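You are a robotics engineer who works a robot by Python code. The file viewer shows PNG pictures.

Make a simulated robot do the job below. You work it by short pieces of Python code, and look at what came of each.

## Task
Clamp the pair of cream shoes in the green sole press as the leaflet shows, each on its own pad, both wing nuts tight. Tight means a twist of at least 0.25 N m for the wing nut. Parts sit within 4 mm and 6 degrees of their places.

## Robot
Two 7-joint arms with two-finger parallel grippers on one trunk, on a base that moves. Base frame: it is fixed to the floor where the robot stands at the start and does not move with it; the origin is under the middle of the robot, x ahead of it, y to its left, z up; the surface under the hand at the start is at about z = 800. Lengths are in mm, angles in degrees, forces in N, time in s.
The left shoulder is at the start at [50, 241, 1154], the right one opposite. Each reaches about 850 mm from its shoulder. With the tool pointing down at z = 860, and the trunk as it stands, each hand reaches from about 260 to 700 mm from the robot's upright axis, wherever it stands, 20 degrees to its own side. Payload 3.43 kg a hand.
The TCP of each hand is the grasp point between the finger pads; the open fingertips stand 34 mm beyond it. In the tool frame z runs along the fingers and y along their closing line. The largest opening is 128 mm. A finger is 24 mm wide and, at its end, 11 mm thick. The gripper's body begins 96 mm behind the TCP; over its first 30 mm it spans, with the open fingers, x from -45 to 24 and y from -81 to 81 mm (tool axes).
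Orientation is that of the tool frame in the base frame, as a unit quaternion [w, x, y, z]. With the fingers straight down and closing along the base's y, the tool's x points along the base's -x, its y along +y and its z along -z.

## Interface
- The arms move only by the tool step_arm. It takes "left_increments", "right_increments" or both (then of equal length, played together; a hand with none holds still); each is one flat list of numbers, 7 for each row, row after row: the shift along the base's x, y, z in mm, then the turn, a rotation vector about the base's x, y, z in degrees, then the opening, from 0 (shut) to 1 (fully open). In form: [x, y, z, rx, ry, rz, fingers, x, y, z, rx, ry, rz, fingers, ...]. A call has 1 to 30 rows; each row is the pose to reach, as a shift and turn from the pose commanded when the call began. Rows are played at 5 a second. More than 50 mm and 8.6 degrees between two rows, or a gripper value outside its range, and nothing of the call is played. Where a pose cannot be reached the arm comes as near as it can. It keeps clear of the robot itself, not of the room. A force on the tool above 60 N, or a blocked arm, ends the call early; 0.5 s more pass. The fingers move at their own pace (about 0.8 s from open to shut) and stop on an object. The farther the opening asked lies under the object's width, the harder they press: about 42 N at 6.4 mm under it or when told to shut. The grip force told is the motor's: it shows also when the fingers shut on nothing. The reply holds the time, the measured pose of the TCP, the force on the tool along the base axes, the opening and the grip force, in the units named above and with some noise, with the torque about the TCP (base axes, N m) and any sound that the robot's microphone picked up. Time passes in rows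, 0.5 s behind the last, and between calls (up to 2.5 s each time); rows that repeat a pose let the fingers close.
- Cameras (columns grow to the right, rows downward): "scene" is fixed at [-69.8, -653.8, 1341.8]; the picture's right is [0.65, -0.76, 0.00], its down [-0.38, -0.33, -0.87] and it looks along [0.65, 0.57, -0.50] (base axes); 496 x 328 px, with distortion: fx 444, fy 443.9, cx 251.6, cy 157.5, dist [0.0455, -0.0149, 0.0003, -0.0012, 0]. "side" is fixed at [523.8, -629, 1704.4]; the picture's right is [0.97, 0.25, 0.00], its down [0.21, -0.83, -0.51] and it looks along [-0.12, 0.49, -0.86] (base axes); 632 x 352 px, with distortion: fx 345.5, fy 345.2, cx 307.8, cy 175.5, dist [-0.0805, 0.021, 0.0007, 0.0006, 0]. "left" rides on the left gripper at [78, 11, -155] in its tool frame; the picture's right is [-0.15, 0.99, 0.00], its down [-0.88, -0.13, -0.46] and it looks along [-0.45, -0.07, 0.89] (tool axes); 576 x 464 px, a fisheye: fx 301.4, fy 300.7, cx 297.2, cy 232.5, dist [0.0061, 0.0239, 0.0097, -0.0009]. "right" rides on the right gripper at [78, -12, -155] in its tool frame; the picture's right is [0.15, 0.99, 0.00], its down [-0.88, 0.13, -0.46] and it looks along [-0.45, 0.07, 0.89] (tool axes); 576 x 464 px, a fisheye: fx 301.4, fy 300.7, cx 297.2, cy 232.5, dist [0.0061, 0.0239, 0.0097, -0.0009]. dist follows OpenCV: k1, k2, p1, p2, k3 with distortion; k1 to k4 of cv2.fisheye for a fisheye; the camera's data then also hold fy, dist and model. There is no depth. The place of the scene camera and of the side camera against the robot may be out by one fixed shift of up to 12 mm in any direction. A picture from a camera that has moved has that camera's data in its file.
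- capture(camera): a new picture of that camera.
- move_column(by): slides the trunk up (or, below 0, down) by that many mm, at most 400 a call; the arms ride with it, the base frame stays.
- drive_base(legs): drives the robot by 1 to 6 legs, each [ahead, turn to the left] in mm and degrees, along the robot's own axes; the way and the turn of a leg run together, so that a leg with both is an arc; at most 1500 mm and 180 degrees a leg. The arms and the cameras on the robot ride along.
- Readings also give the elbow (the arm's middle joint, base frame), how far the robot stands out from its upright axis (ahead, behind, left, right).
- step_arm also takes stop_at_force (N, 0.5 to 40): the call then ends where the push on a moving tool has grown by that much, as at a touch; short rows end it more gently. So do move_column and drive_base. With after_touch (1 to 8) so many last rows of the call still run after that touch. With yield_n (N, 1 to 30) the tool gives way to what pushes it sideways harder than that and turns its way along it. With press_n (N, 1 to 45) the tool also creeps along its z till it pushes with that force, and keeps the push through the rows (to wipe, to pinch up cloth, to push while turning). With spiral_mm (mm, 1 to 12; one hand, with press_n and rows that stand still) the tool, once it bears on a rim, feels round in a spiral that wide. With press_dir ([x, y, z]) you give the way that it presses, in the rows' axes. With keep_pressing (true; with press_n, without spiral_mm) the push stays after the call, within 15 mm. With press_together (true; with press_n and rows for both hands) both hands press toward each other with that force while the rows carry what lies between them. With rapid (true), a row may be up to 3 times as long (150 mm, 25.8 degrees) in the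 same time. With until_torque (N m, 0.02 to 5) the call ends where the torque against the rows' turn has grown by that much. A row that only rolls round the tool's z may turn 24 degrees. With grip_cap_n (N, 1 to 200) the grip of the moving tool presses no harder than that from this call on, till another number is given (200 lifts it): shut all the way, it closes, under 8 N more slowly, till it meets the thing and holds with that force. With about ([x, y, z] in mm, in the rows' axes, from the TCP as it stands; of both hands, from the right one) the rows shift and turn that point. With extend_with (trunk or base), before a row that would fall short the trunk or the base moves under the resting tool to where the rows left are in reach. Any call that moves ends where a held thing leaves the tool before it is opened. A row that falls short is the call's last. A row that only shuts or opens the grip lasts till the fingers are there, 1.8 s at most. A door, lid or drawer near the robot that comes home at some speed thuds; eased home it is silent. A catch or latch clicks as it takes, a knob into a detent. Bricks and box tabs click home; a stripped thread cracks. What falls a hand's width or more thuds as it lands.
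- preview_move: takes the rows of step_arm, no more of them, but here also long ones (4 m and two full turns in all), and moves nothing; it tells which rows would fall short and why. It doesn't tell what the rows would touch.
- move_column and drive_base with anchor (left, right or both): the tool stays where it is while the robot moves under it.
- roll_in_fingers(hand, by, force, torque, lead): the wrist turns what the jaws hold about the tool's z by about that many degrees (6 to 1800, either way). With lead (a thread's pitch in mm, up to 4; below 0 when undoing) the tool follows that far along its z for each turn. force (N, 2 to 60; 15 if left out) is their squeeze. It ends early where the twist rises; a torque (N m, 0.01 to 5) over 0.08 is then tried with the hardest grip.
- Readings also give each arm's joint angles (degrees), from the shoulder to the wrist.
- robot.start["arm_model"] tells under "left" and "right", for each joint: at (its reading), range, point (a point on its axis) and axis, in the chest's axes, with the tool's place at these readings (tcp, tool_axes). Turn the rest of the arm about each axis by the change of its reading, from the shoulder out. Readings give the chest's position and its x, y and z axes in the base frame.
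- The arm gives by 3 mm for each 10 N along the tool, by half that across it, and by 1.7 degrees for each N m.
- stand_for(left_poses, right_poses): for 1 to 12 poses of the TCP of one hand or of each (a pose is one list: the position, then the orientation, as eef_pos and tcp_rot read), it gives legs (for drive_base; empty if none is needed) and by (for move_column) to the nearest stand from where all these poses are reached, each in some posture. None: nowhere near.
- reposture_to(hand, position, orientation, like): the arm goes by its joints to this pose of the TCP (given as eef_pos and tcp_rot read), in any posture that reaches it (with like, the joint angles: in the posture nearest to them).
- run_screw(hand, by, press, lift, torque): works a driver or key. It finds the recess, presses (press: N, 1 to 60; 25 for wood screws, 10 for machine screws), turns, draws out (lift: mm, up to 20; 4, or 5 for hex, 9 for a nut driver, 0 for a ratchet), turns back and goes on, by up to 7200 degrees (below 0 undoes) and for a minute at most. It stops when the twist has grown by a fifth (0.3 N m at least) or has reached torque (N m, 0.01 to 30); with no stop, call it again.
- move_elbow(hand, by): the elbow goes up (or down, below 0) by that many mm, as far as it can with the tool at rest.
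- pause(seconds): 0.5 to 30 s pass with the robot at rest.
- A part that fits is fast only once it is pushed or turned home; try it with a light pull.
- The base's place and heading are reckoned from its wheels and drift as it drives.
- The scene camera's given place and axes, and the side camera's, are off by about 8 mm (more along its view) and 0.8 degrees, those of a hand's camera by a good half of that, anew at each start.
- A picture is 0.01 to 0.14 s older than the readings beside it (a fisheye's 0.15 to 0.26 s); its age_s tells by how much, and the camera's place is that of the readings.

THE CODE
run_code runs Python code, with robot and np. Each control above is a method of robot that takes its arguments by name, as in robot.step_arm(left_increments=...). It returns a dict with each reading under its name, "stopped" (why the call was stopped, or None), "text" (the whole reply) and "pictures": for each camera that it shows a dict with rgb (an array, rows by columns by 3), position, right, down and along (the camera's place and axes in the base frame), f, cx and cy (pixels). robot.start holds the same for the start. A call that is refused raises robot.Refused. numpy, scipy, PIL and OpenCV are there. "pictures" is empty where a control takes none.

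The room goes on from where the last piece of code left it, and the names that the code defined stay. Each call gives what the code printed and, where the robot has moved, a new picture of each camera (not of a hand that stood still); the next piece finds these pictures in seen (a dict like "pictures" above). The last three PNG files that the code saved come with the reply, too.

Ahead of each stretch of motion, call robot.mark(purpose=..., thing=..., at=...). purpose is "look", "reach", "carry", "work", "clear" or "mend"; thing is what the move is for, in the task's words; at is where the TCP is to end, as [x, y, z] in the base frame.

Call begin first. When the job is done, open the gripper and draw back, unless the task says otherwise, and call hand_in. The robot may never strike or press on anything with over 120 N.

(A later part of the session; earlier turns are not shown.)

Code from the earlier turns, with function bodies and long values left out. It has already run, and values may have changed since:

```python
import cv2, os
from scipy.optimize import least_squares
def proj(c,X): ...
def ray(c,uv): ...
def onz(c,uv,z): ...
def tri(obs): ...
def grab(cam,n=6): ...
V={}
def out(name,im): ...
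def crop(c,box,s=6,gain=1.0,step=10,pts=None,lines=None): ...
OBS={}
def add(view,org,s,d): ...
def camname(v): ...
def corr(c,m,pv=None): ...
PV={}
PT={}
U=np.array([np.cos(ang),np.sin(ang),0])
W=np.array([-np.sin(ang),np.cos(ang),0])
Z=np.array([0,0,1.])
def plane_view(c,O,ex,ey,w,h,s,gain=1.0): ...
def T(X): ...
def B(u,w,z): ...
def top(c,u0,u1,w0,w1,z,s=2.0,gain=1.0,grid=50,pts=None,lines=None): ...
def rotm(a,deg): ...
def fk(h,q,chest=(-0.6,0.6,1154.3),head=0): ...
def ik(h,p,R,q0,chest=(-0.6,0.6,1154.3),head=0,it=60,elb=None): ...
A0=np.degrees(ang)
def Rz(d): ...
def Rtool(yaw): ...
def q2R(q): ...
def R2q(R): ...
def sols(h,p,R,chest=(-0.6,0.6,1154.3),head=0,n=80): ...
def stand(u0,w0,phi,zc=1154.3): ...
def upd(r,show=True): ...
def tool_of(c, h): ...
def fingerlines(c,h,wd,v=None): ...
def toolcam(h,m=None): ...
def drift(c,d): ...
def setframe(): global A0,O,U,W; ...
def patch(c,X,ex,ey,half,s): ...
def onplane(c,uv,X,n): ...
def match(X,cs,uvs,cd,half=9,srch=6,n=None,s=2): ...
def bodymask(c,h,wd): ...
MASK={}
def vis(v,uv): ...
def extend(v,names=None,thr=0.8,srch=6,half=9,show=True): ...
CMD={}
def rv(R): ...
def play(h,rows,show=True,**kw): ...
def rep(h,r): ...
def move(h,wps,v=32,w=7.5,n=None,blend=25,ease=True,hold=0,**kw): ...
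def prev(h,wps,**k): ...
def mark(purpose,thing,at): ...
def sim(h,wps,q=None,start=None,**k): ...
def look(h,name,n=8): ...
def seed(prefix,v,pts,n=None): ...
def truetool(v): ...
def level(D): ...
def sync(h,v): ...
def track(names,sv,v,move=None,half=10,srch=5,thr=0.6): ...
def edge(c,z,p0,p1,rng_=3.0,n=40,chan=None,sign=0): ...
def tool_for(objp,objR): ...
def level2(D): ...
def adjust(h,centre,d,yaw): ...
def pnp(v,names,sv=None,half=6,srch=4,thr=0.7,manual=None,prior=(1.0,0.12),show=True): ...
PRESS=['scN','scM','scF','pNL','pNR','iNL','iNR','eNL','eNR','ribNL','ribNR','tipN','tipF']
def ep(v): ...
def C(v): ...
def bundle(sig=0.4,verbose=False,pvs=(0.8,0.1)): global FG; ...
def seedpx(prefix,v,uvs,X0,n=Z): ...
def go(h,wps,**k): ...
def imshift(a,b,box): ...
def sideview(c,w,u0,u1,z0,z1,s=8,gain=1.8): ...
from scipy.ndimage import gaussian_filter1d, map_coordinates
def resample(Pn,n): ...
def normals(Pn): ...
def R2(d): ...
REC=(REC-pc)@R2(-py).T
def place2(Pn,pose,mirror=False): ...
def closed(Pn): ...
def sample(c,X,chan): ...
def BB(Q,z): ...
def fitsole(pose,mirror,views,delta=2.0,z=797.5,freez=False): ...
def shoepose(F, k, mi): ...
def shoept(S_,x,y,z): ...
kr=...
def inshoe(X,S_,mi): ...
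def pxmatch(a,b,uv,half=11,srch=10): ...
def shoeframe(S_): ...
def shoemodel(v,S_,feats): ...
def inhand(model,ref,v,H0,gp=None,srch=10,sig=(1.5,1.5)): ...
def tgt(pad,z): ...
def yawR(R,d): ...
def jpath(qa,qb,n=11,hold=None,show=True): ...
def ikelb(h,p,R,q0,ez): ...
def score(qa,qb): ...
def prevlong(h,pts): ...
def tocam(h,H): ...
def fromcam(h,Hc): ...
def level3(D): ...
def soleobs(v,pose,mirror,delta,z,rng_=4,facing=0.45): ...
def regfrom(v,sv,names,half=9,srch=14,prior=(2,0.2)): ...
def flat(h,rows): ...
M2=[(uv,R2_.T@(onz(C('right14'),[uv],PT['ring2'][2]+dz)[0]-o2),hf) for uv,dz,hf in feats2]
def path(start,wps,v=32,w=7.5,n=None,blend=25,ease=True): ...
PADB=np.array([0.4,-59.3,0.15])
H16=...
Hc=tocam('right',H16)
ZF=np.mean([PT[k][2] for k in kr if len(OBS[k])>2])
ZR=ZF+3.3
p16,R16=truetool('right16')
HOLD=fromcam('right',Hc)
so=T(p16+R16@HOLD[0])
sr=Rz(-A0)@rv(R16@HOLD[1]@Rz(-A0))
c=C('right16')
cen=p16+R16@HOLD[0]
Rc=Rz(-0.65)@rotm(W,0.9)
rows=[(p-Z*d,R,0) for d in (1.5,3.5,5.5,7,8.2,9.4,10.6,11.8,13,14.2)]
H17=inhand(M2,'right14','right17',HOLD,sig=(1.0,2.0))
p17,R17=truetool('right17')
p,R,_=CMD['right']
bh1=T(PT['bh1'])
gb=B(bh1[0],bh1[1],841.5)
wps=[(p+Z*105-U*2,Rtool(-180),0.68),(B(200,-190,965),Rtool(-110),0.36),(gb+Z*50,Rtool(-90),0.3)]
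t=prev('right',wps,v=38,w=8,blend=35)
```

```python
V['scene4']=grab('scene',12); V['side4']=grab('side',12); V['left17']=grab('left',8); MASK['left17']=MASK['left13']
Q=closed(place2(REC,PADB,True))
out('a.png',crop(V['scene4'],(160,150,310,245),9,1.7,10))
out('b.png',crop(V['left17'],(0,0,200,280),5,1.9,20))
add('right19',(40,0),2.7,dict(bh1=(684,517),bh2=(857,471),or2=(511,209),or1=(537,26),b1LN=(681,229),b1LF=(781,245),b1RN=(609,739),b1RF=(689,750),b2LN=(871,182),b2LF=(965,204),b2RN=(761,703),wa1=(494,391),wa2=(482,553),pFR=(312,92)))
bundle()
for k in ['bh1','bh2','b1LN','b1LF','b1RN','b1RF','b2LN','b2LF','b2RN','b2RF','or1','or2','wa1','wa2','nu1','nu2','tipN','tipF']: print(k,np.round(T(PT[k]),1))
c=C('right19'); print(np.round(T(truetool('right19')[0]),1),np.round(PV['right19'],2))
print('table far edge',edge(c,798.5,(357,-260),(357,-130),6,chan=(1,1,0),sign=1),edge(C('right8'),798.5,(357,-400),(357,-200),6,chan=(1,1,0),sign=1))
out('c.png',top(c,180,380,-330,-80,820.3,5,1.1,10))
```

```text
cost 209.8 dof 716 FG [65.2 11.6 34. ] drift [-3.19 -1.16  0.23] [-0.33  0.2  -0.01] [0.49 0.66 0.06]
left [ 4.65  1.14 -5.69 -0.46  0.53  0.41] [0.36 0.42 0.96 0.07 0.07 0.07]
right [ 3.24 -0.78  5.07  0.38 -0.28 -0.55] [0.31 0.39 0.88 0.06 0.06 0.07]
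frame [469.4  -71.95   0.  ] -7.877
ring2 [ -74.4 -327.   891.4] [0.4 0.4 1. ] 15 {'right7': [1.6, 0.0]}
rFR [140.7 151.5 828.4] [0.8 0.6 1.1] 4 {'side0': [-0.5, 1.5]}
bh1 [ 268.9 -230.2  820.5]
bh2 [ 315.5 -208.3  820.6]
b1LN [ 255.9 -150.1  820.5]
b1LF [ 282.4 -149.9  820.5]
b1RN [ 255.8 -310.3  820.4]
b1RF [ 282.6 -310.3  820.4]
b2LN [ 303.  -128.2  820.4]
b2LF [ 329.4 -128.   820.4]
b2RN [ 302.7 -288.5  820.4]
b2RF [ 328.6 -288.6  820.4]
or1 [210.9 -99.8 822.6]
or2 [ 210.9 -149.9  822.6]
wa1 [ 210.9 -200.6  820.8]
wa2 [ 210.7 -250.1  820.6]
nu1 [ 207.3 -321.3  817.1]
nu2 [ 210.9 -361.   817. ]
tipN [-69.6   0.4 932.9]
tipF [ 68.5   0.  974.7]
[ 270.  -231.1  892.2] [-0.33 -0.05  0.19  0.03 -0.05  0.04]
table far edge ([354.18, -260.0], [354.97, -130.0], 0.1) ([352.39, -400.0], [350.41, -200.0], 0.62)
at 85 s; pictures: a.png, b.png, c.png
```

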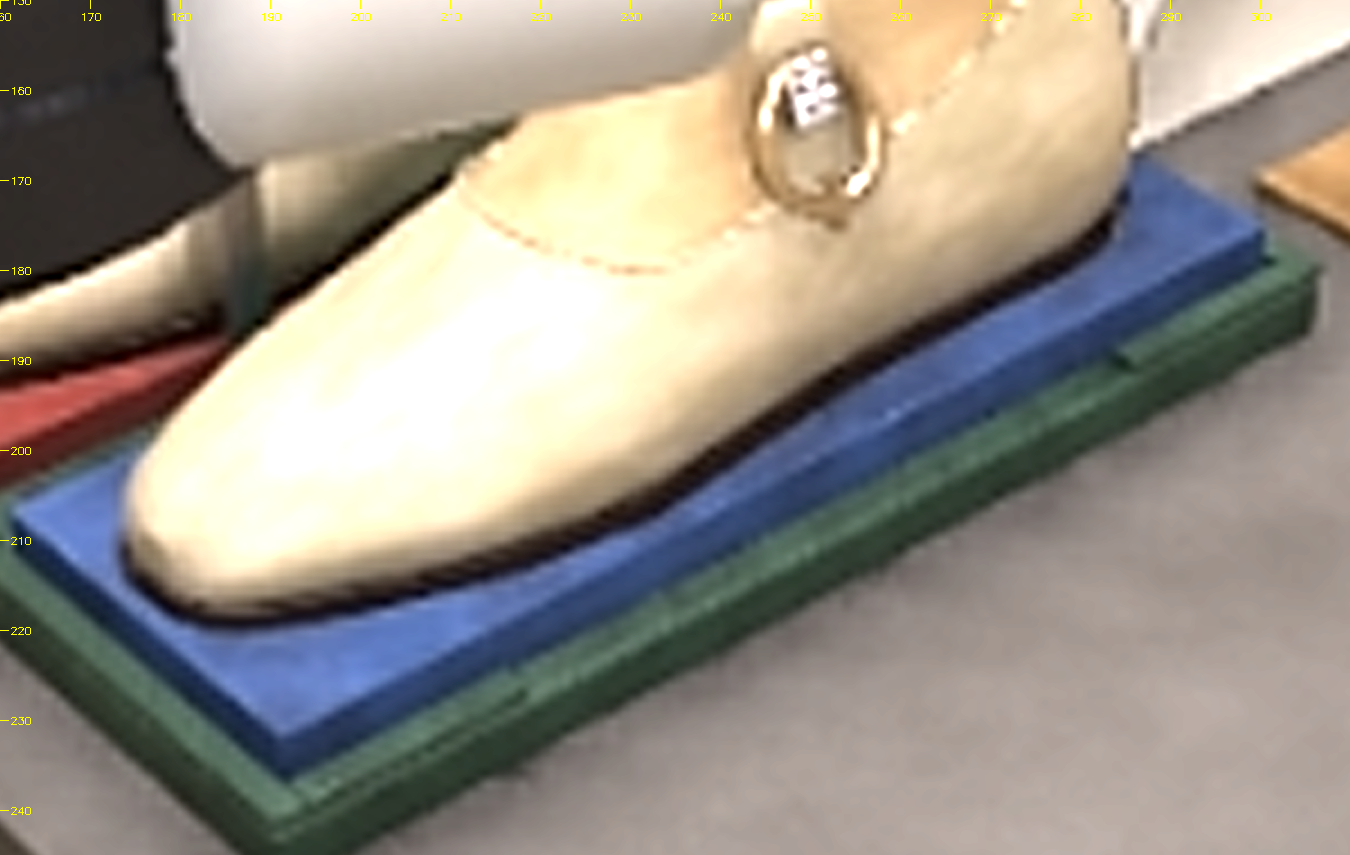

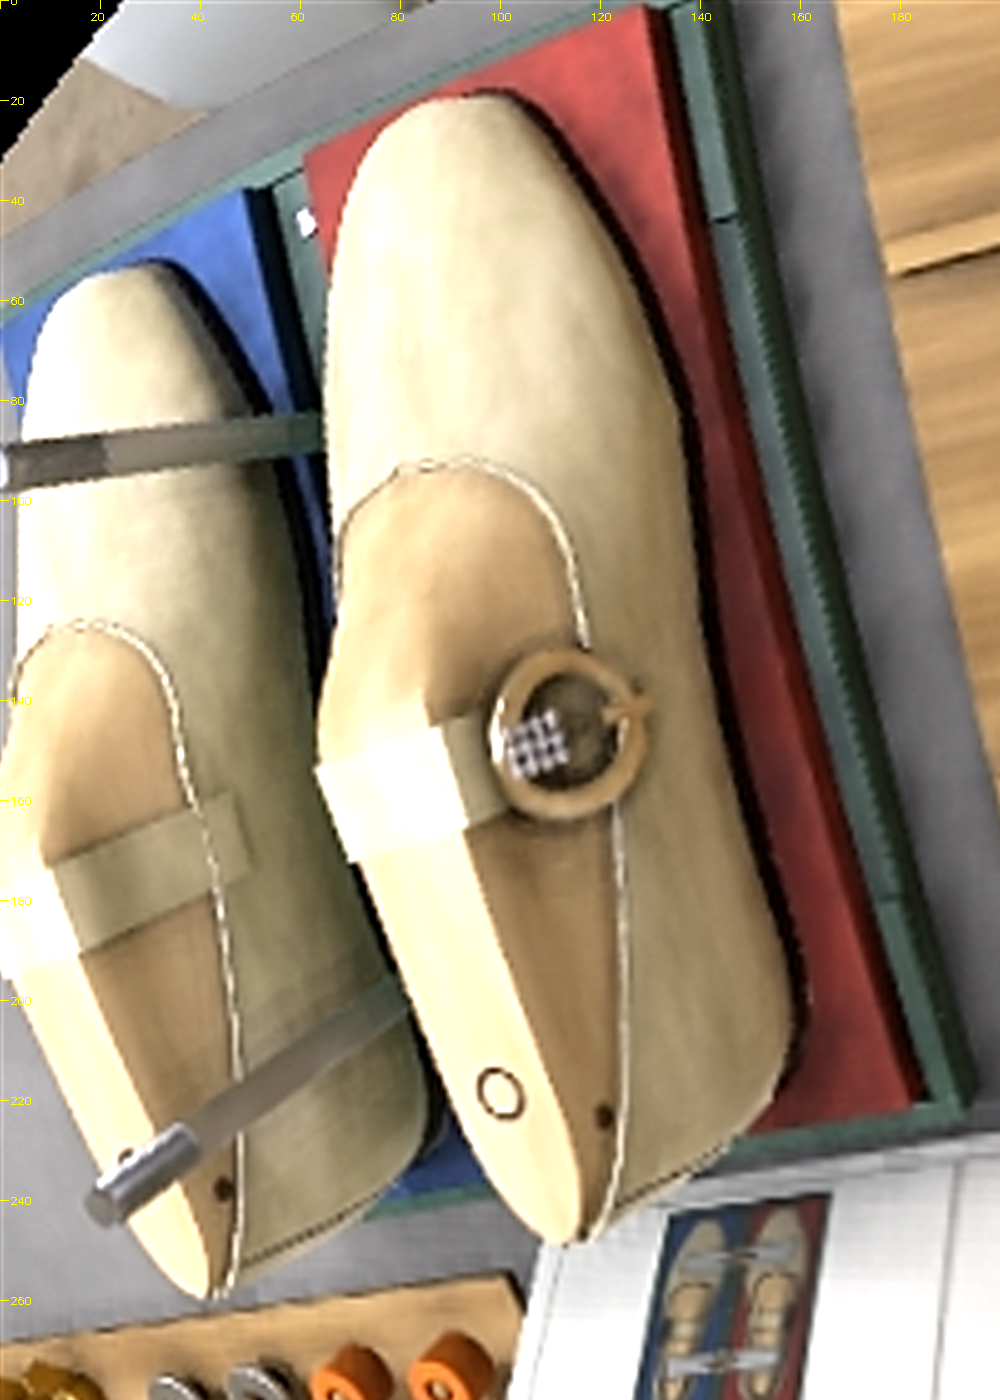

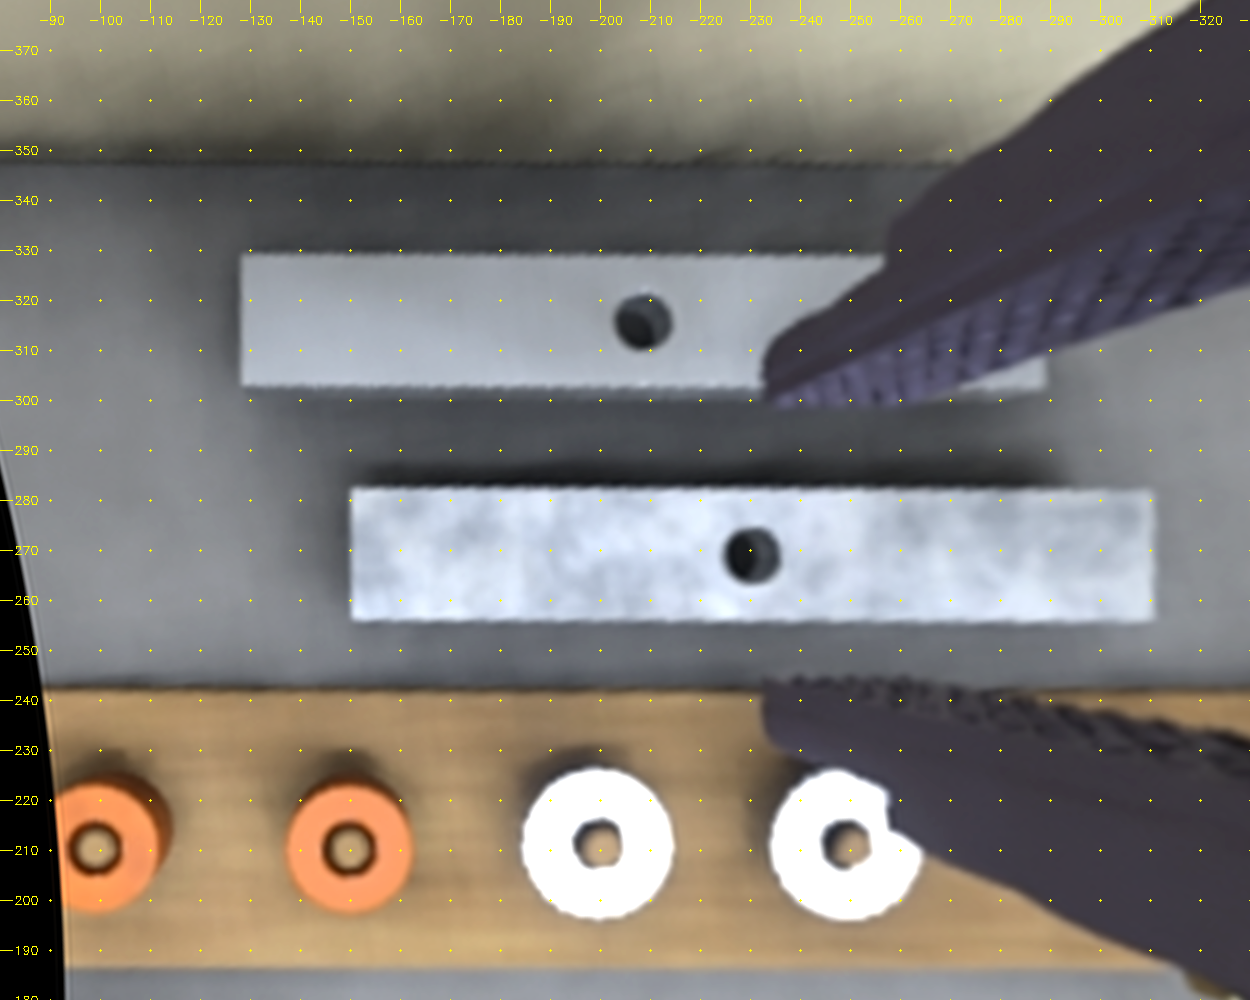

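```python
sync('right','right19')
gb=B(269.1,-230.2,841.0)
rows=path(CMD['right'],[(gb,Rtool(-90),0.28)],v=20)+[(gb,Rtool(-90),0)]
r=play('right',rows)
look('right','right20',10)
out('a.png',crop(V['right20'],(140,0,460,340),4,1.1,20,pts=proj(C('right20'),np.array([PT[k] for k in PT if k[:2] in('b1','b2','bh','or','wa','nu','st')]))))
```

```text
t 86.6 right tcp [ 269.9 -230.8  841.1] rot [  0.1  -0.2 -90.3] F [ 0.3 -0.8 -0.1] M [ 0.06 -0.01 -0.01] w 25.7 gf 42.2
   q [82.1, 38.0, -91.4, 48.1, -90.6, 81.1, -57.0] elbow [   8. -374. 1124.] chest z 1158.7 stopped None ["right joints allow a turn about the tool's z of: [230.0, -110.0]"]
right20 cam-implied tcp [ 269.35 -230.45  840.65] minus cmd [ 0.25 -0.25 -0.35] [-0.   -0.2  -0.23]
at 87 s; pictures: scene, right, side, a.png
```

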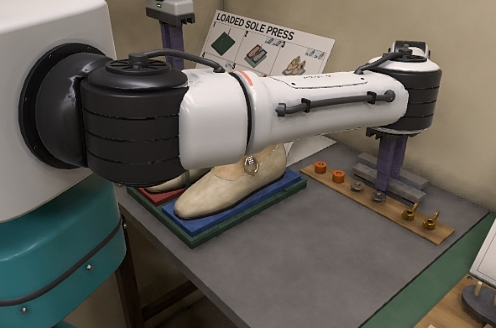

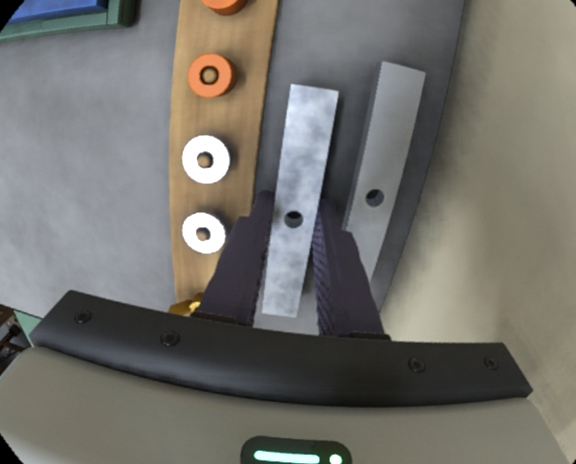

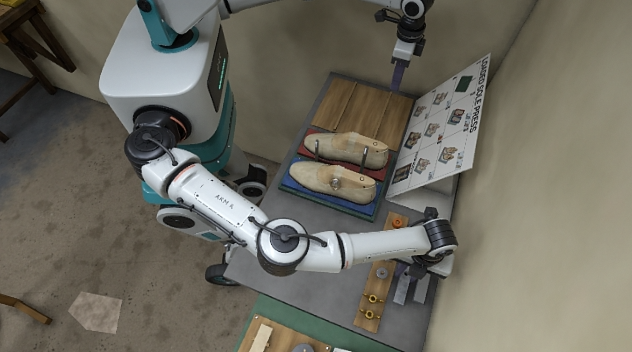

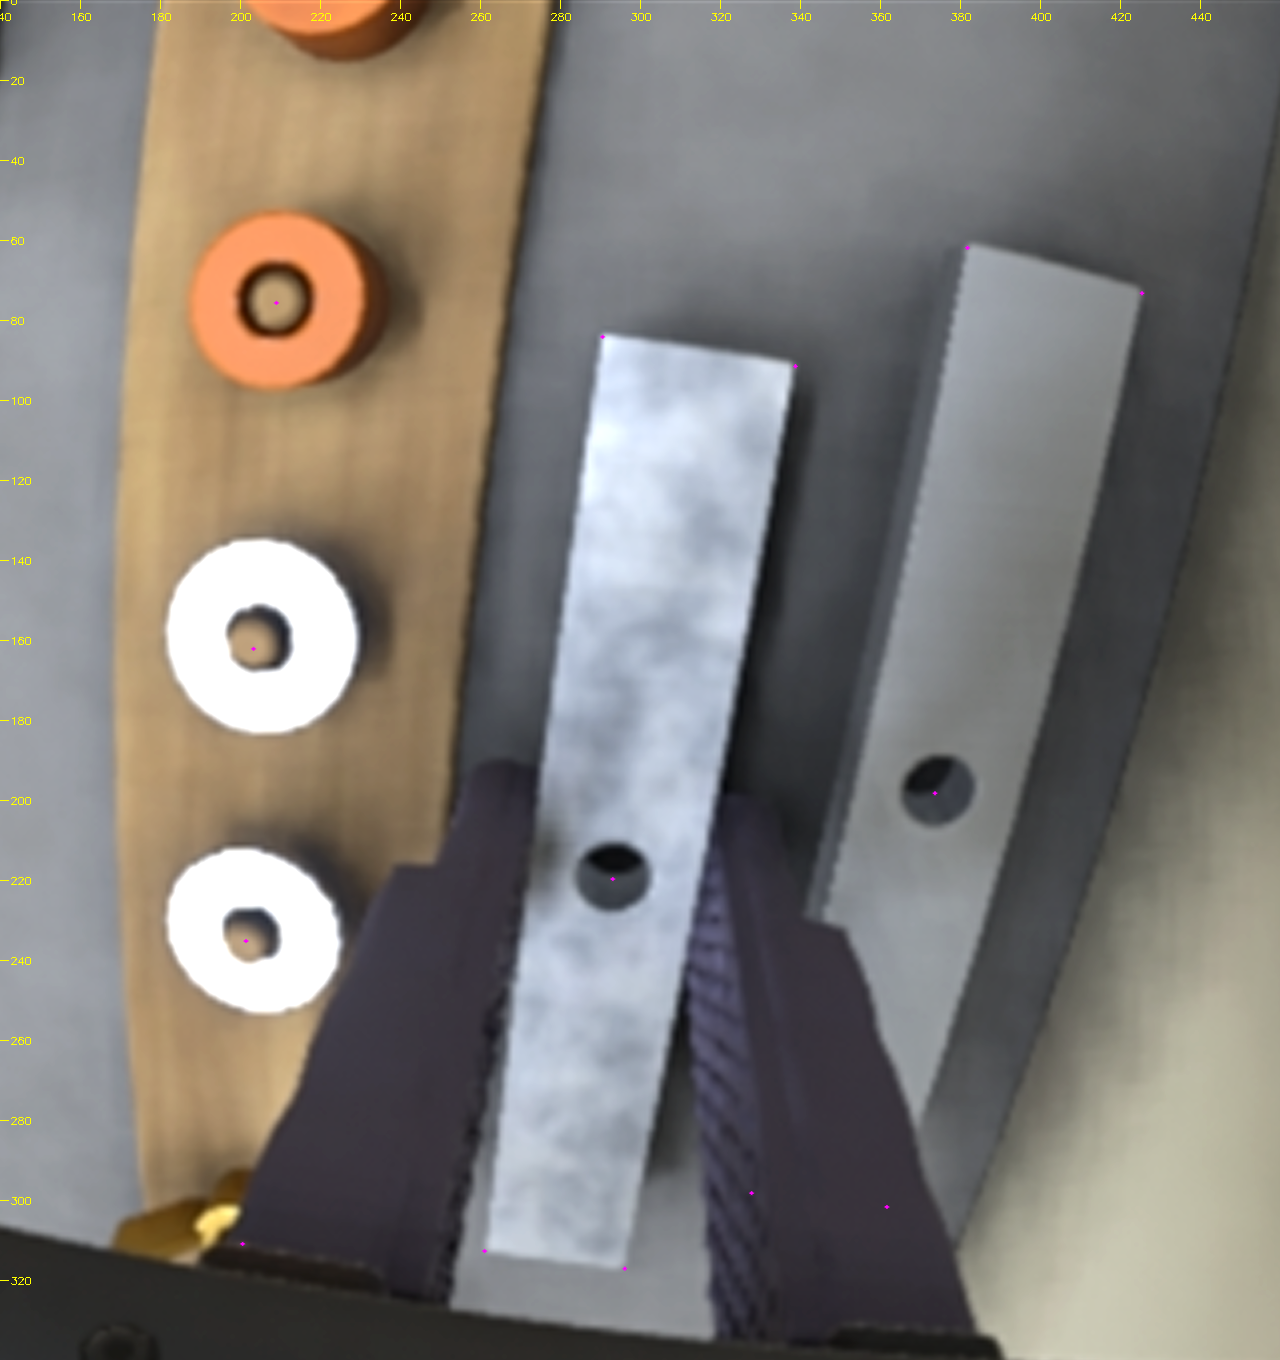

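```python
def centroid(v,uv,r=13,dark=True):
    g=V[v]['rgb'].astype(np.float32).mean(2); x0,y0=int(uv[0])-r,int(uv[1])-r; s=6
    im=cv2.warpAffine(g,np.array([[s,0,-x0*s],[0,s,-y0*s]],float),(2*r*s,2*r*s),flags=cv2.INTER_CUBIC); return im,(x0,y0),s
def ellipse_fit(v,uv,r0,r1,chan=(1,1,1),sign=0,angs=None,show=False):
    """edge points on rays from uv between radii r0,r1 (px)"""
    img=V[v]['rgb'].astype(np.float32)@np.array(chan,np.float32); rr=np.arange(r0-1,r1+1,0.1); pts=[]
    for a in np.radians(np.arange(0,360,7.5) if angs is None else angs):
        pr=map_coordinates(img,[uv[1]+rr*np.sin(a),uv[0]+rr*np.cos(a)],order=3,mode='nearest'); g=gaussian_filter1d(pr,5,order=1)
        g=np.abs(g) if sign==0 else g*sign; j=g[10:-10].argmax()+10
        pts.append((uv[0]+rr[j]*np.cos(a),uv[1]+rr[j]*np.sin(a)))
    return np.array(pts)
def circle_on(c,pts,z,r=None):
    X=onz(c,pts,z)[:,:2]; m=X.mean(0)
    f=lambda q: np.linalg.norm(X-q[:2],axis=1)-(q[2] if r is None else r)
    s=least_squares(f,np.r_[m,np.linalg.norm(X-m,axis=1).mean()],loss='cauchy',f_scale=0.2)
    return np.r_[s.x[:2],z],s.x[2],np.median(np.abs(s.fun))
m={'bh2':(140+938/4,791/4),'b2LN':(140+969/4,242/4),'b2LF':(140+1144/4,288/4),'or2':(140+277/4,299/4)}
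pnp('right20',['wa1','wa2','pFR'],sv='right19',manual=m,half=5)
p20,R20=truetool('right20'); zt=p20[2]-PT['bh1'][2]
pts=ellipse_fit('right20',(293.3,219.2),6.5,11.5,sign=1)
hole,rad,res=circle_on(toolcam('right'),pts,zt); print('hole in tool',hole,rad,res)
cor=onz(toolcam('right'),np.array([(602,333),(796,362),(486,1251),(625,1266)])/4+[140,0],zt); print(cor, np.degrees(np.arctan2(*((cor[0]+cor[1])-(cor[2]+cor[3]))[[1,0]])))
HB=hole.copy(); RB=R20.copy()
tf=PT['tipF']
Rh=Rtool(-90+0.1)
hov=tf+Z*(15+12)-Rh@HB; print(T(hov))
sync('right','right20'); CMD['right'][2]=0
mark('carry','bar',hov-Z*60)
r=go('right',[(p20+Z*45,Rh,0),(B(150,-100,1030),Rh,0),(hov+Z*8,Rh,0),(hov,Rh,0)],v=36,blend=30)
look('right','right21',10)
out('a.png',crop(V['right21'],(40,0,576,340),2.7,1.1,20,pts=proj(C('right21'),np.array([PT[k] for k in PRESS+['pFL','pFR','rk0','rk1']]))))
V['left18']=grab('left',8); MASK['left18']=MASK['left13']
out('b.png',crop(V['left18'],(0,140,160,300),6,1.9,20))
```

```text
right20 tcp [ 268.96 -230.95  840.29] rot [  0.13  -0.15 -90.4 ] pv [-0.16  0.21  0.52 -0.01 -0.1   0.14] {'bh2': [0.0, -0.2], 'b2LN': [0.0, 0.3], 'b2LF': [0.0, 0.1], 'or2': [-0.1, 0.3], 'wa1': [-0.3, 0.1], 'wa2': [0.1, -0.0], 'pFR': [0.2, -0.8]}
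hole in tool [ 0.60816924 -0.48422237 19.75362761] 5.794130525591313 0.06329646148132761
[[ 80.74662895 -13.91937712  19.75362761]
 [ 81.18627167  12.67409511  19.75362761]
 [-79.4895961  -12.91924663  19.75362761]
 [-78.77157214  13.50749167  19.75362761]] -0.3280891920205106
[  69.00519018   -0.56845321 1021.46434683]
t 89.7 right tcp [  69.2    0.  1022. ] rot [ -0.4   0.2 -89.8] F [-0.8  0.4 -1.8] M [0.03 0.01 0.01] w 25.7 gf 41.7
   q [100.2, 22.5, -86.4, 81.7, -81.3, 98.8, -7.7] elbow [  14. -290. 1212.] chest z 1157.4 stopped None ["right joints allow a turn about the tool's z of: [180.0, -160.0]"]
right21 cam-implied tcp [  68.52   -0.43 1021.96] minus cmd [-0.49  0.14  0.49] [-0.02  0.36  0.18]
at 90 s; pictures: scene, right, side, a.png, b.png
```

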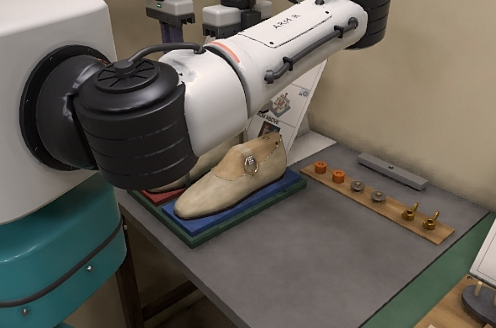

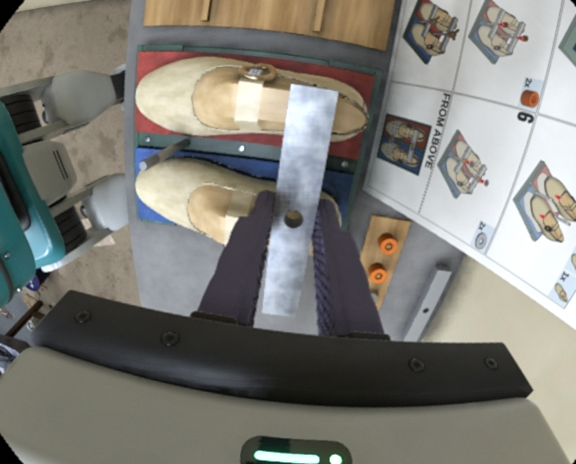

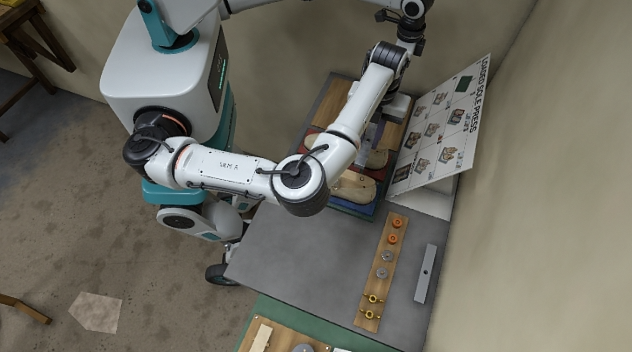

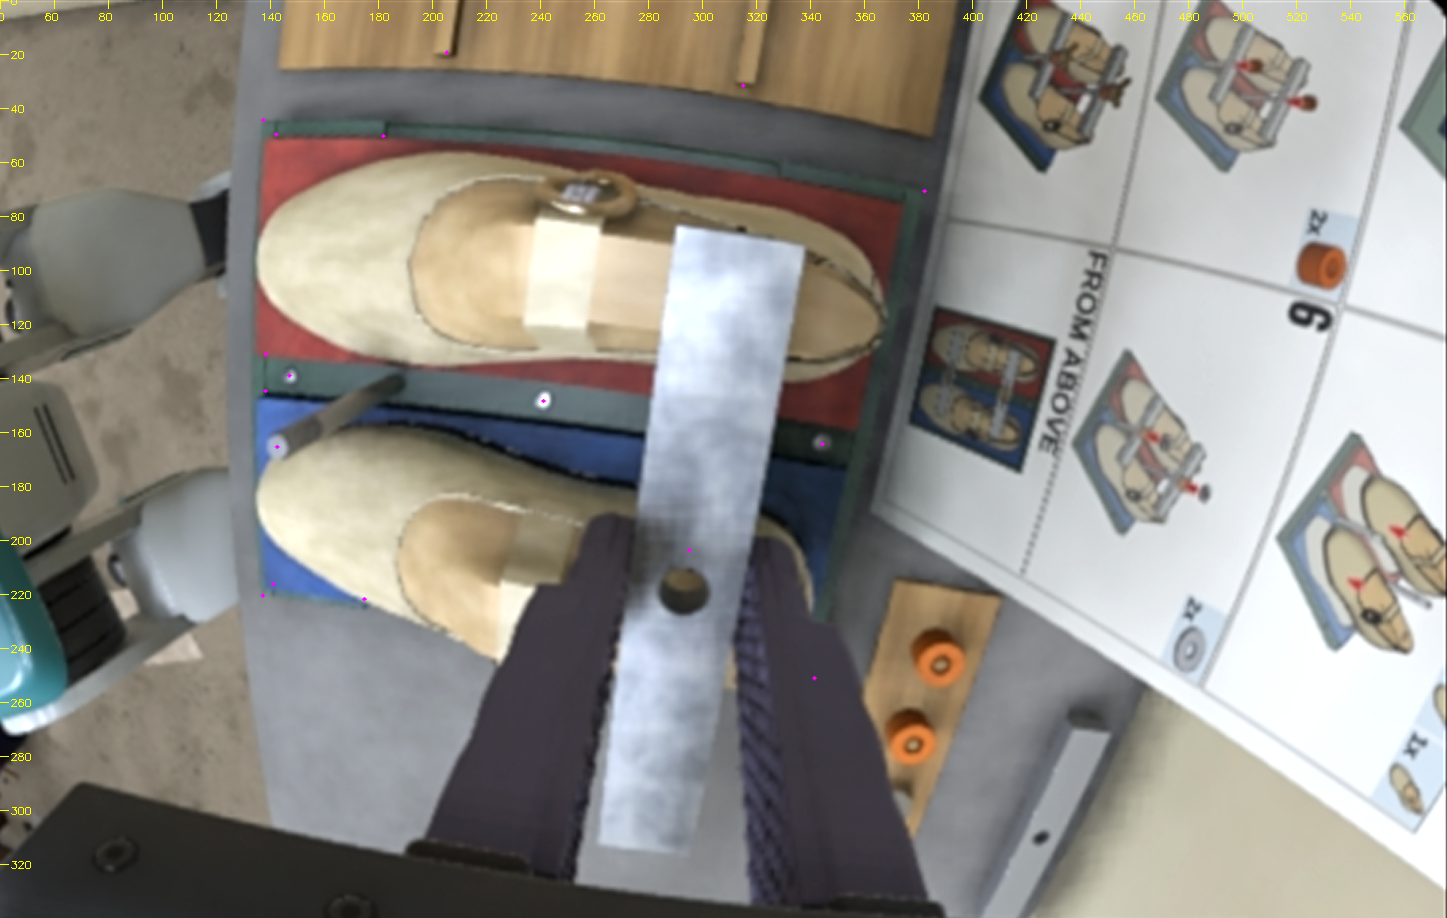

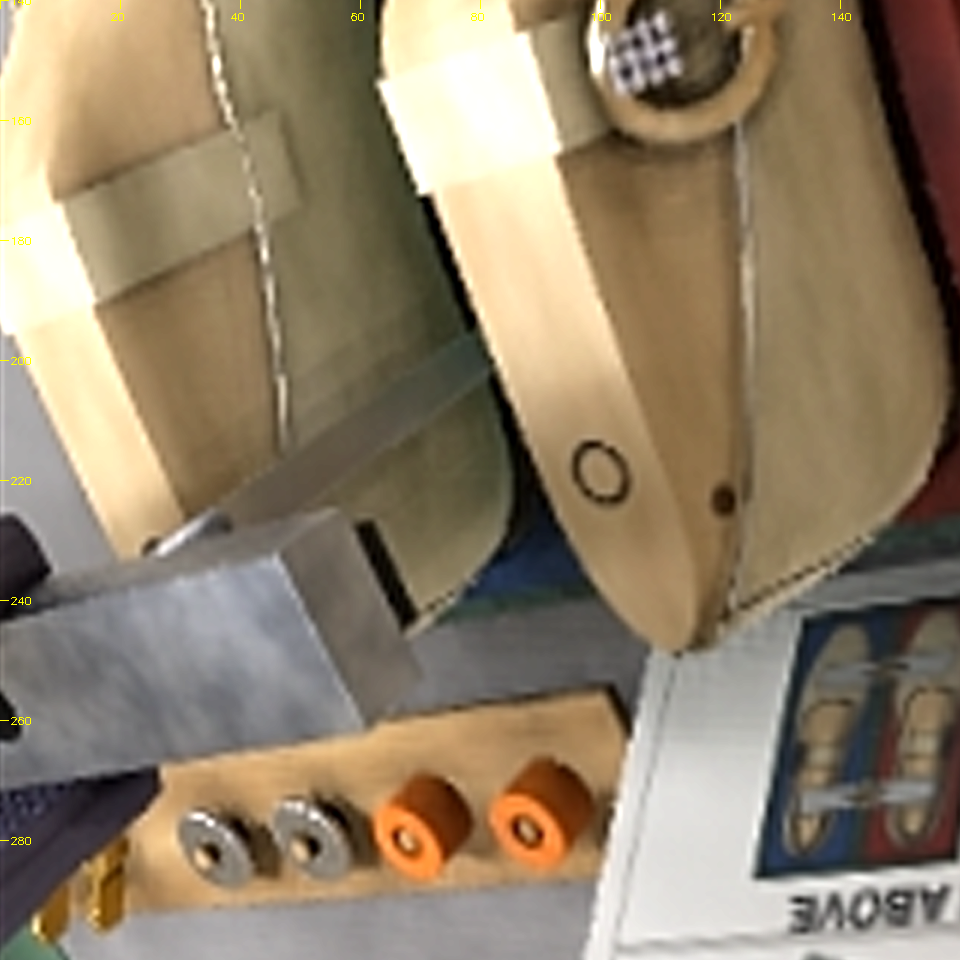

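```python
import inspect
print({k:np.round(T(v),1) if False else np.round(v,1) for k,v in PT.items()})
```

```text
{'scN': array([345.5, -54.8, 818.5]), 'scM': array([469.4, -71.9, 818.7]), 'scF': array([593.4, -89.1, 818.5]), 'tipN': array([400.5, -62. , 932.9]), 'tipF': array([537.3, -81.3, 974.7]), 'baseN': array([400.3, -61.9, 818.2]), 'baseF': array([537.2, -81.3, 818.8]), 'lfTR': array([ 774.4, -144.5, 1063.2]), 'lfBR': array([ 623.1, -126.6,  804.4]), 'pNL': array([340.8,  66.1, 817.9]), 'pNR': array([ 308.8, -170. ,  817.8]), 'pFR': array([ 599.6, -210. ,  817.6]), 'pFL': array([630.9,  26.2, 818.9]), 'ring1': array([ 357.7, -266.7,  891.3]), 'ring2': array([ 350.9, -385.7,  891.4]), 'or1': array([ 664.6, -199.8,  822.6]), 'or2': array([ 657.7, -249.3,  822.6]), 'wa1': array([ 650.8, -299.6,  820.8]), 'wa2': array([ 643.8, -348.6,  820.6]), 'nu1': array([ 630.7, -418.7,  817.1]), 'nu2': array([ 628.8, -458.4,  817. ]), 'bh1': array([ 704.2, -336.9,  820.5]), 'bh2': array([ 753.4, -321.6,  820.6]), 'stNL': array([ 640.5, -161.6,  803.3]), 'stNR': array([ 594.9, -487.9,  802.9]), 'stFR': array([ 653.7, -496. ,  803.2]), 'rNL': array([369.4, 195.4, 828. ]), 'rNR': array([355.9,  96.5, 827.9]), 'rFR': array([629.5,  58.8, 828.4]), 'rFL': array([643.1, 157.9, 828.4]), 'bNL': array([383.5, 324.8, 828.3]), 'bNR': array([371.4, 224.9, 828.2]), 'bFR': array([643.7, 187.8, 828.2]), 'bFL': array([657.8, 288.1, 828.2]), 'stFL': array([ 698.6, -169.9,  803.4]), 'tNR': array([ 241.2, -452.9,  797.8]), 'fr0': array([385.4, 129. , 824.3]), 'fr1': array([388.6, 152.5, 824.3]), 'fr2': array([414.8, 124.8, 824.3]), 'fr3': array([418. , 148.5, 824.3]), 'fr4': array([444.3, 120.8, 824.3]), 'fr5': array([447.6, 144.4, 824.3]), 'fr6': array([473.8, 116.7, 824.3]), 'fr7': array([477.1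, 140.3, 824.3]), 'fr8': array([503.6, 112.1, 823. ]), 'fr9': array([507. , 135.9, 823. ]), 'fr10': array([533.2, 108.4, 824.3]), 'fr11': array([536.7, 131.7, 823. ]), 'fr12': array([562.6, 104.5, 824.3]), 'fr13': array([566. , 128. , 824.3]), 'fr14': array([597.2,  99.6, 824.3]), 'fr15': array([600.5, 123.3, 824.3]), 'fb0': array([402.7, 256.7, 824.3]), 'fb1': array([406. , 278.3, 824.3]), 'fb2': array([432.3, 252.7, 824.3]), 'fb3': array([435.3, 274.4, 824.3]), 'fb4': array([461.9, 248.7, 824.3]), 'fb5': array([465. , 270.3, 824.3]), 'fb6': array([491.4, 244.7, 824.3]), 'fb7': array([494.4, 266.5, 824.3]), 'fb8': array([521.1, 240.6, 824.3]), 'fb9': array([524.1, 262.3, 824.3]), 'fb11': array([553.7, 258.4, 824.3]), 'gp0': array([355.9, -16.4, 813. ]), 'gp1': array([359.3,   8.3, 813. ]), 'gp2': array([361.1,  33.6, 811.3]), 'gp3': array([385.6, -20.6, 813. ]), 'gp4': array([389.1,   4.2, 813. ]), 'gp5': array([392.5,  28.9, 813. ]), 'gp6': array([414.7, -22. , 814.8]), 'gp7': array([418.8,   0. , 813. ]), 'gp8': array([422.2,  24.8, 813. ]), 'gp9': array([444.2, -27.1, 813.9]), 'gp10': array([447.6,  -2.6, 813.6]), 'gp11': array([450.9,  23.7, 816. ]), 'gp12': array([474. , -31.6, 813.6]), 'gp13': array([477.4,  -6.8, 813.7]), 'gp14': array([481. ,  17.7, 813.3]), 'gp15': array([503.5, -35.5, 814.1]), 'gp16': array([507.9, -12.5, 813. ]), 'iNR': array([ 317.1, -163.2,  817.8]), 'eNR': array([ 369.8, -171. ,  817.8]), 'ribNR': array([330.8, -61.5, 817.9]), 'iNL': array([347.1,  58.4, 817.9]), 'eNL': array([399.8,  50.7, 817.8]), 'ribNL': array([333.4, -43.7, 817.8]), 'rk0': array([426. ,  87.6, 808.3]), 'rk1': array([553.4,  67.5, 812.4]), 'rk2': array([345.9,  88.9, 812. ]), 'lf0': array([682.8, 205.1, 841.6]), 'lf1': array([735.3, 207.2, 913.2]), 'lf2': array([782.4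, 202.3, 993.3]), 'lf3': array([696.9, 171.2, 857.3]), 'ot0': array([ 395.8, -600. ,  800. ]), 'ot1': array([ 488.7, -531.7,  829.9]), 'pb0': array([ 353. , -110.6,  824.9]), 'pb1': array([ 423.6, -110.3,  824.9]), 'pb2': array([ 419.4, -139.9,  824.9]), 'pb3': array([ 451.5, -129.3,  822.7]), 'pb4': array([ 491.1, -134.9,  822.7]), 'pb5': array([ 565.4, -145.2,  822.7]), 'pr0': array([368.1,  -1.5, 825. ]), 'pr1': array([391.5, -14.9, 825. ]), 'pr2': array([395.5,  14.7, 825. ]), 'pr3': array([430.4, -25.7, 824.9]), 'pr4': array([435.7,  13.9, 824.9]), 'pr5': array([466.1, -20.4, 825. ]), 'pr6': array([470.2,   9.2, 825. ]), 'pr7': array([502.1, -15.2, 825. ]), 'pr8': array([537., -18., 825.]), 'pr9': array([582.2, -24.4, 822.7]), 'b1LF': array([ 728.6, -259.1,  820.5]), 'b1LN': array([ 702.3, -255.7,  820.5]), 'b1RF': array([ 706.8, -418.1,  820.4]), 'b1RN': array([ 680.3, -414.4,  820.4]), 'b2RF': array([ 755.3, -402.8,  820.4]), 'b2RN': array([ 729.7, -399.2,  820.4]), 'b2LN': array([ 751.9, -240.5,  820.4]), 'b2LF': array([ 778.1, -243.9,  820.4])}
at 90 s; pictures: none, as the robot has not moved
```

```python
o=np.array([40,0.]); s=2.7
man={k:o+np.array(v)/s for k,v in dict(scN=(290,376),scM=(543,400),scF=(822,442),tipN=(277,447),or1=(941,664),or2=(913,744),bh2=(1041,837)).items()}
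obs=pnp('right21',['scN','scM','scF','tipN','or1','or2','wa1','wa2','bh2','pNL','pFL','pNR','pFR','eNL','stNL','stFL','lfBR'],manual={})
p,R=truetool('right21')
hole=p+R@HB
print('hole',T(hole),'tip',T(PT['tipF']))
c=C('right21')
out('a.png',crop(c,(40,0,520,400),2.5,pts=proj(c,np.array([PT[k] for k in ['scN','scM','scF','tipN','tipF','or1','or2','wa1','wa2','bh2','pNL','pFL','pNR','pFR']]))))
print({k:np.round(proj(c,PT[k])[0]-v,1) for k,v in man.items()})
```

```text
right21 tcp [  68.6    -0.23 1023.79] rot [ -0.22   0.15 -89.67] pv [-0.3   0.53 -1.72 -0.05  0.14  0.01] {'scN': [-0.3, -0.0], 'scM': [-0.4, -0.1], 'scF': [-0.6, 0.0], 'or1': [0.2, 0.3], 'pFL': [-0.4, -0.5], 'pNR': [0.5, -0.5], 'stNL': [0.7, 0.1], 'lfBR': [2.2, 1.5]}
hole [  68.0363262     0.36198563 1004.03308807] tip [ 68.51990709   0.03886997 974.71071923]
{'scN': array([-0.3, -0.6]), 'scM': array([-0.2, -0.1]), 'scF': array([-0.7,  0.3]), 'tipN': array([ 0.4, -0.6]), 'or1': array([-0.3,  0.5]), 'or2': array([-0.1,  0.5]), 'bh2': array([-0.4,  0.5])}
at 90 s; pictures: a.png
```

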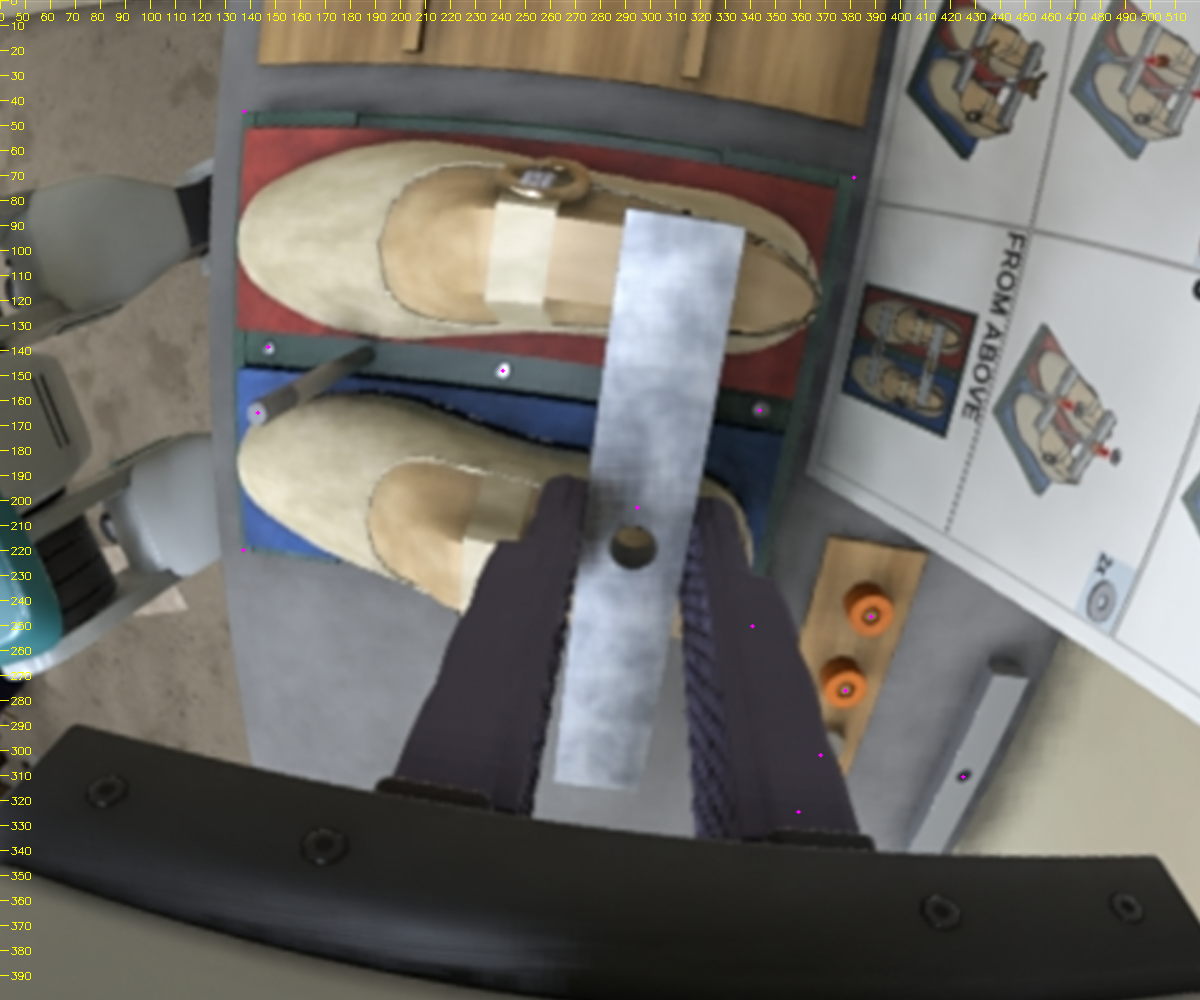

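```python
p0,R0,g=CMD['right']
d=T(PT['tipF'])-T(hole); d[2]=0
p1=p0+Rz(A0)@d
mark('carry','bar',B(68.9,-0.6,960))
dz=np.cumsum([2,2.5,2.5,2,2,2,2,2,2.5,3,3.5,4,4,4,4,4,3.5,3,2.5,2,1.5,1.5,1.5,1.5,1.5,1.5,1.5,1.5,1.5,1.5])
rows=[(p1-Z*x,R0,0) for x in dz]
print(dz[-1])
r=play('right',rows,stop_at_force=5)
print(r['text'])
```

```text
72.0
t 93.5 right tcp [ 69.   -0.9 981.9] rot [ -0.4   0.2 -89.8] F [-0.3  0.3  0.5] M [-0.    0.01  0.  ] w 25.7 gf 41.8
   q [96.5, 23.2, -88.2, 83.4, -84.3, 95.2, -7.2] elbow [  16. -295. 1193.] chest z 1157.4 stopped stopped in row 17 (right hand): the force on the tool changed by as much as was asked; the commanded pose now lies on the row's line, as far along as the tool got ["right joints allow a turn about the tool's z of: [180.0, -160.0]", "stopped in row 17 (right hand): the force on the tool changed by as much as was asked; the commanded pose now lies on the row's line, as far along as the tool got"]
clock: 93.5
left_eef_pos: [585.3, 168.7, 998.3]
left_tcp_rot: [0.003, 0.066, 0.998, 0.002]
left_force: [0.5, 0.4, -0.4]
left_moment: [0.0, 0.01, 0.03]
left_gripper_width: 19.5
left_gripper_force: 0.0
left_joint angles: [98.7, 12.9, -91.7, 47.6, 95.8, -95.7, 12.9]
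left_elbow: [297.1, 253.1, 1197.9]
right_eef_pos: [537.6, -82.3, 981.9]
right_tcp_rot: [-0.002, 0.753, 0.658, -0.003]
right_force: [-0.3, 0.3, 0.5]
right_moment: [0.0, 0.01, 0.0]
right_gripper_width: 25.7
right_gripper_force: 41.8
right_joint angles: [96.5, 23.2, -88.2, 83.4, -84.3, 95.2, -7.2]
right_elbow: [444.7, -365.9, 1193.2]
right joints allow a turn about the tool's z of: [180.0, -160.0]
trunk travel left (down, up): [-328.0, 73.0]
robot x, y, heading: [26.7, -116.7, 14.5]
stands out: [658.0, 280.0, 353.0, 407.0]
chest position: [26.5, -116.1, 1157.4]
chest axes: [[0.9682, 0.2503, 0.0001], [-0.2503, 0.9682, 0.0], [-0.0001, -0.0001, 1.0]]
stopped in row 17 (right hand): the force on the tool changed by as much as was asked; the commanded pose now lies on the row's line, as far along as the tool got
at 94 s; pictures: scene, right, side
```

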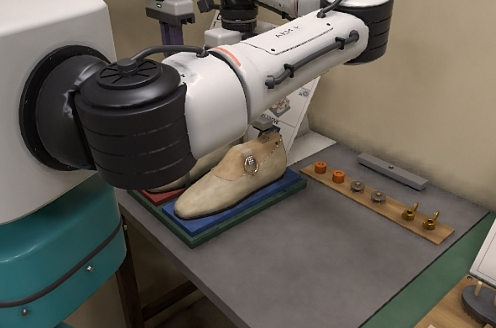

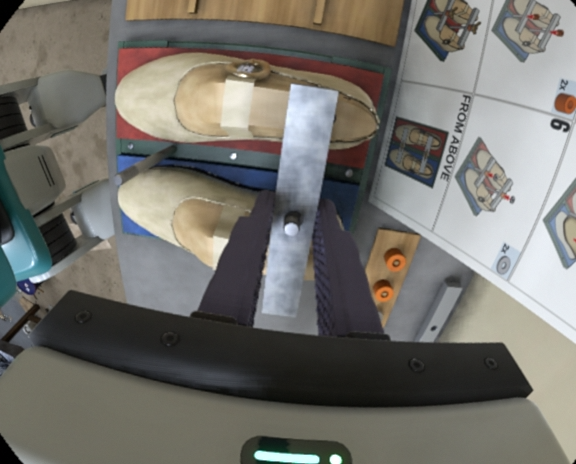

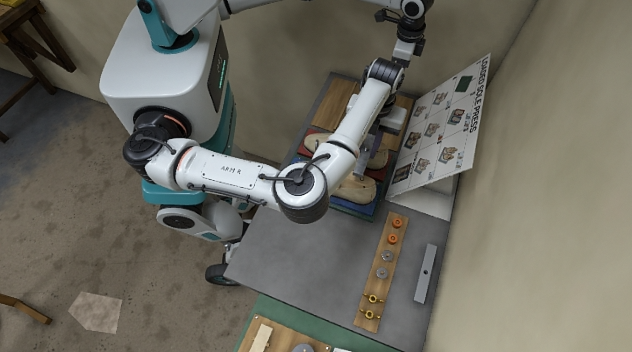

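```python
look('right','right22',8)
V['scene_b1']=grab('scene',8); V['left_b1']=grab('left',8)
obs=pnp('right22',['scN','scM','scF','tipN','or1','or2','wa1','wa2','bh2','pNL','pFL','pNR','pFR','eNL','stNL','stFL'],manual={})
out('a.png',crop(V['scene_b1'],(160,90,340,240),6,gain=1.4))
out('b.png',crop(V['left_b1'],(0,120,200,340),5,gain=1.3))
out('c.png',crop(V['right22'],(200,40,420,340),3.5,gain=1.2))
```

```text
right22 cam-implied tcp [ 68.83  -1.28 982.  ] minus cmd [-0.15 -0.38  0.1 ] [-0.02 -0.04  0.06]
right22 tcp [ 69.26  -0.1  981.48] rot [ -0.21   0.19 -89.73] pv [ 0.23 -0.93 -0.05  0.1   0.13  0.02] {'scN': [-0.1, 0.2], 'scM': [-0.3, -0.2], 'scF': [-0.3, 0.3], 'or1': [0.4, 0.2], 'pNR': [0.3, -0.5], 'stNL': [0.5, -0.1], 'stFL': [-0.2, -0.2]}
at 94 s; pictures: a.png, b.png, c.png
```

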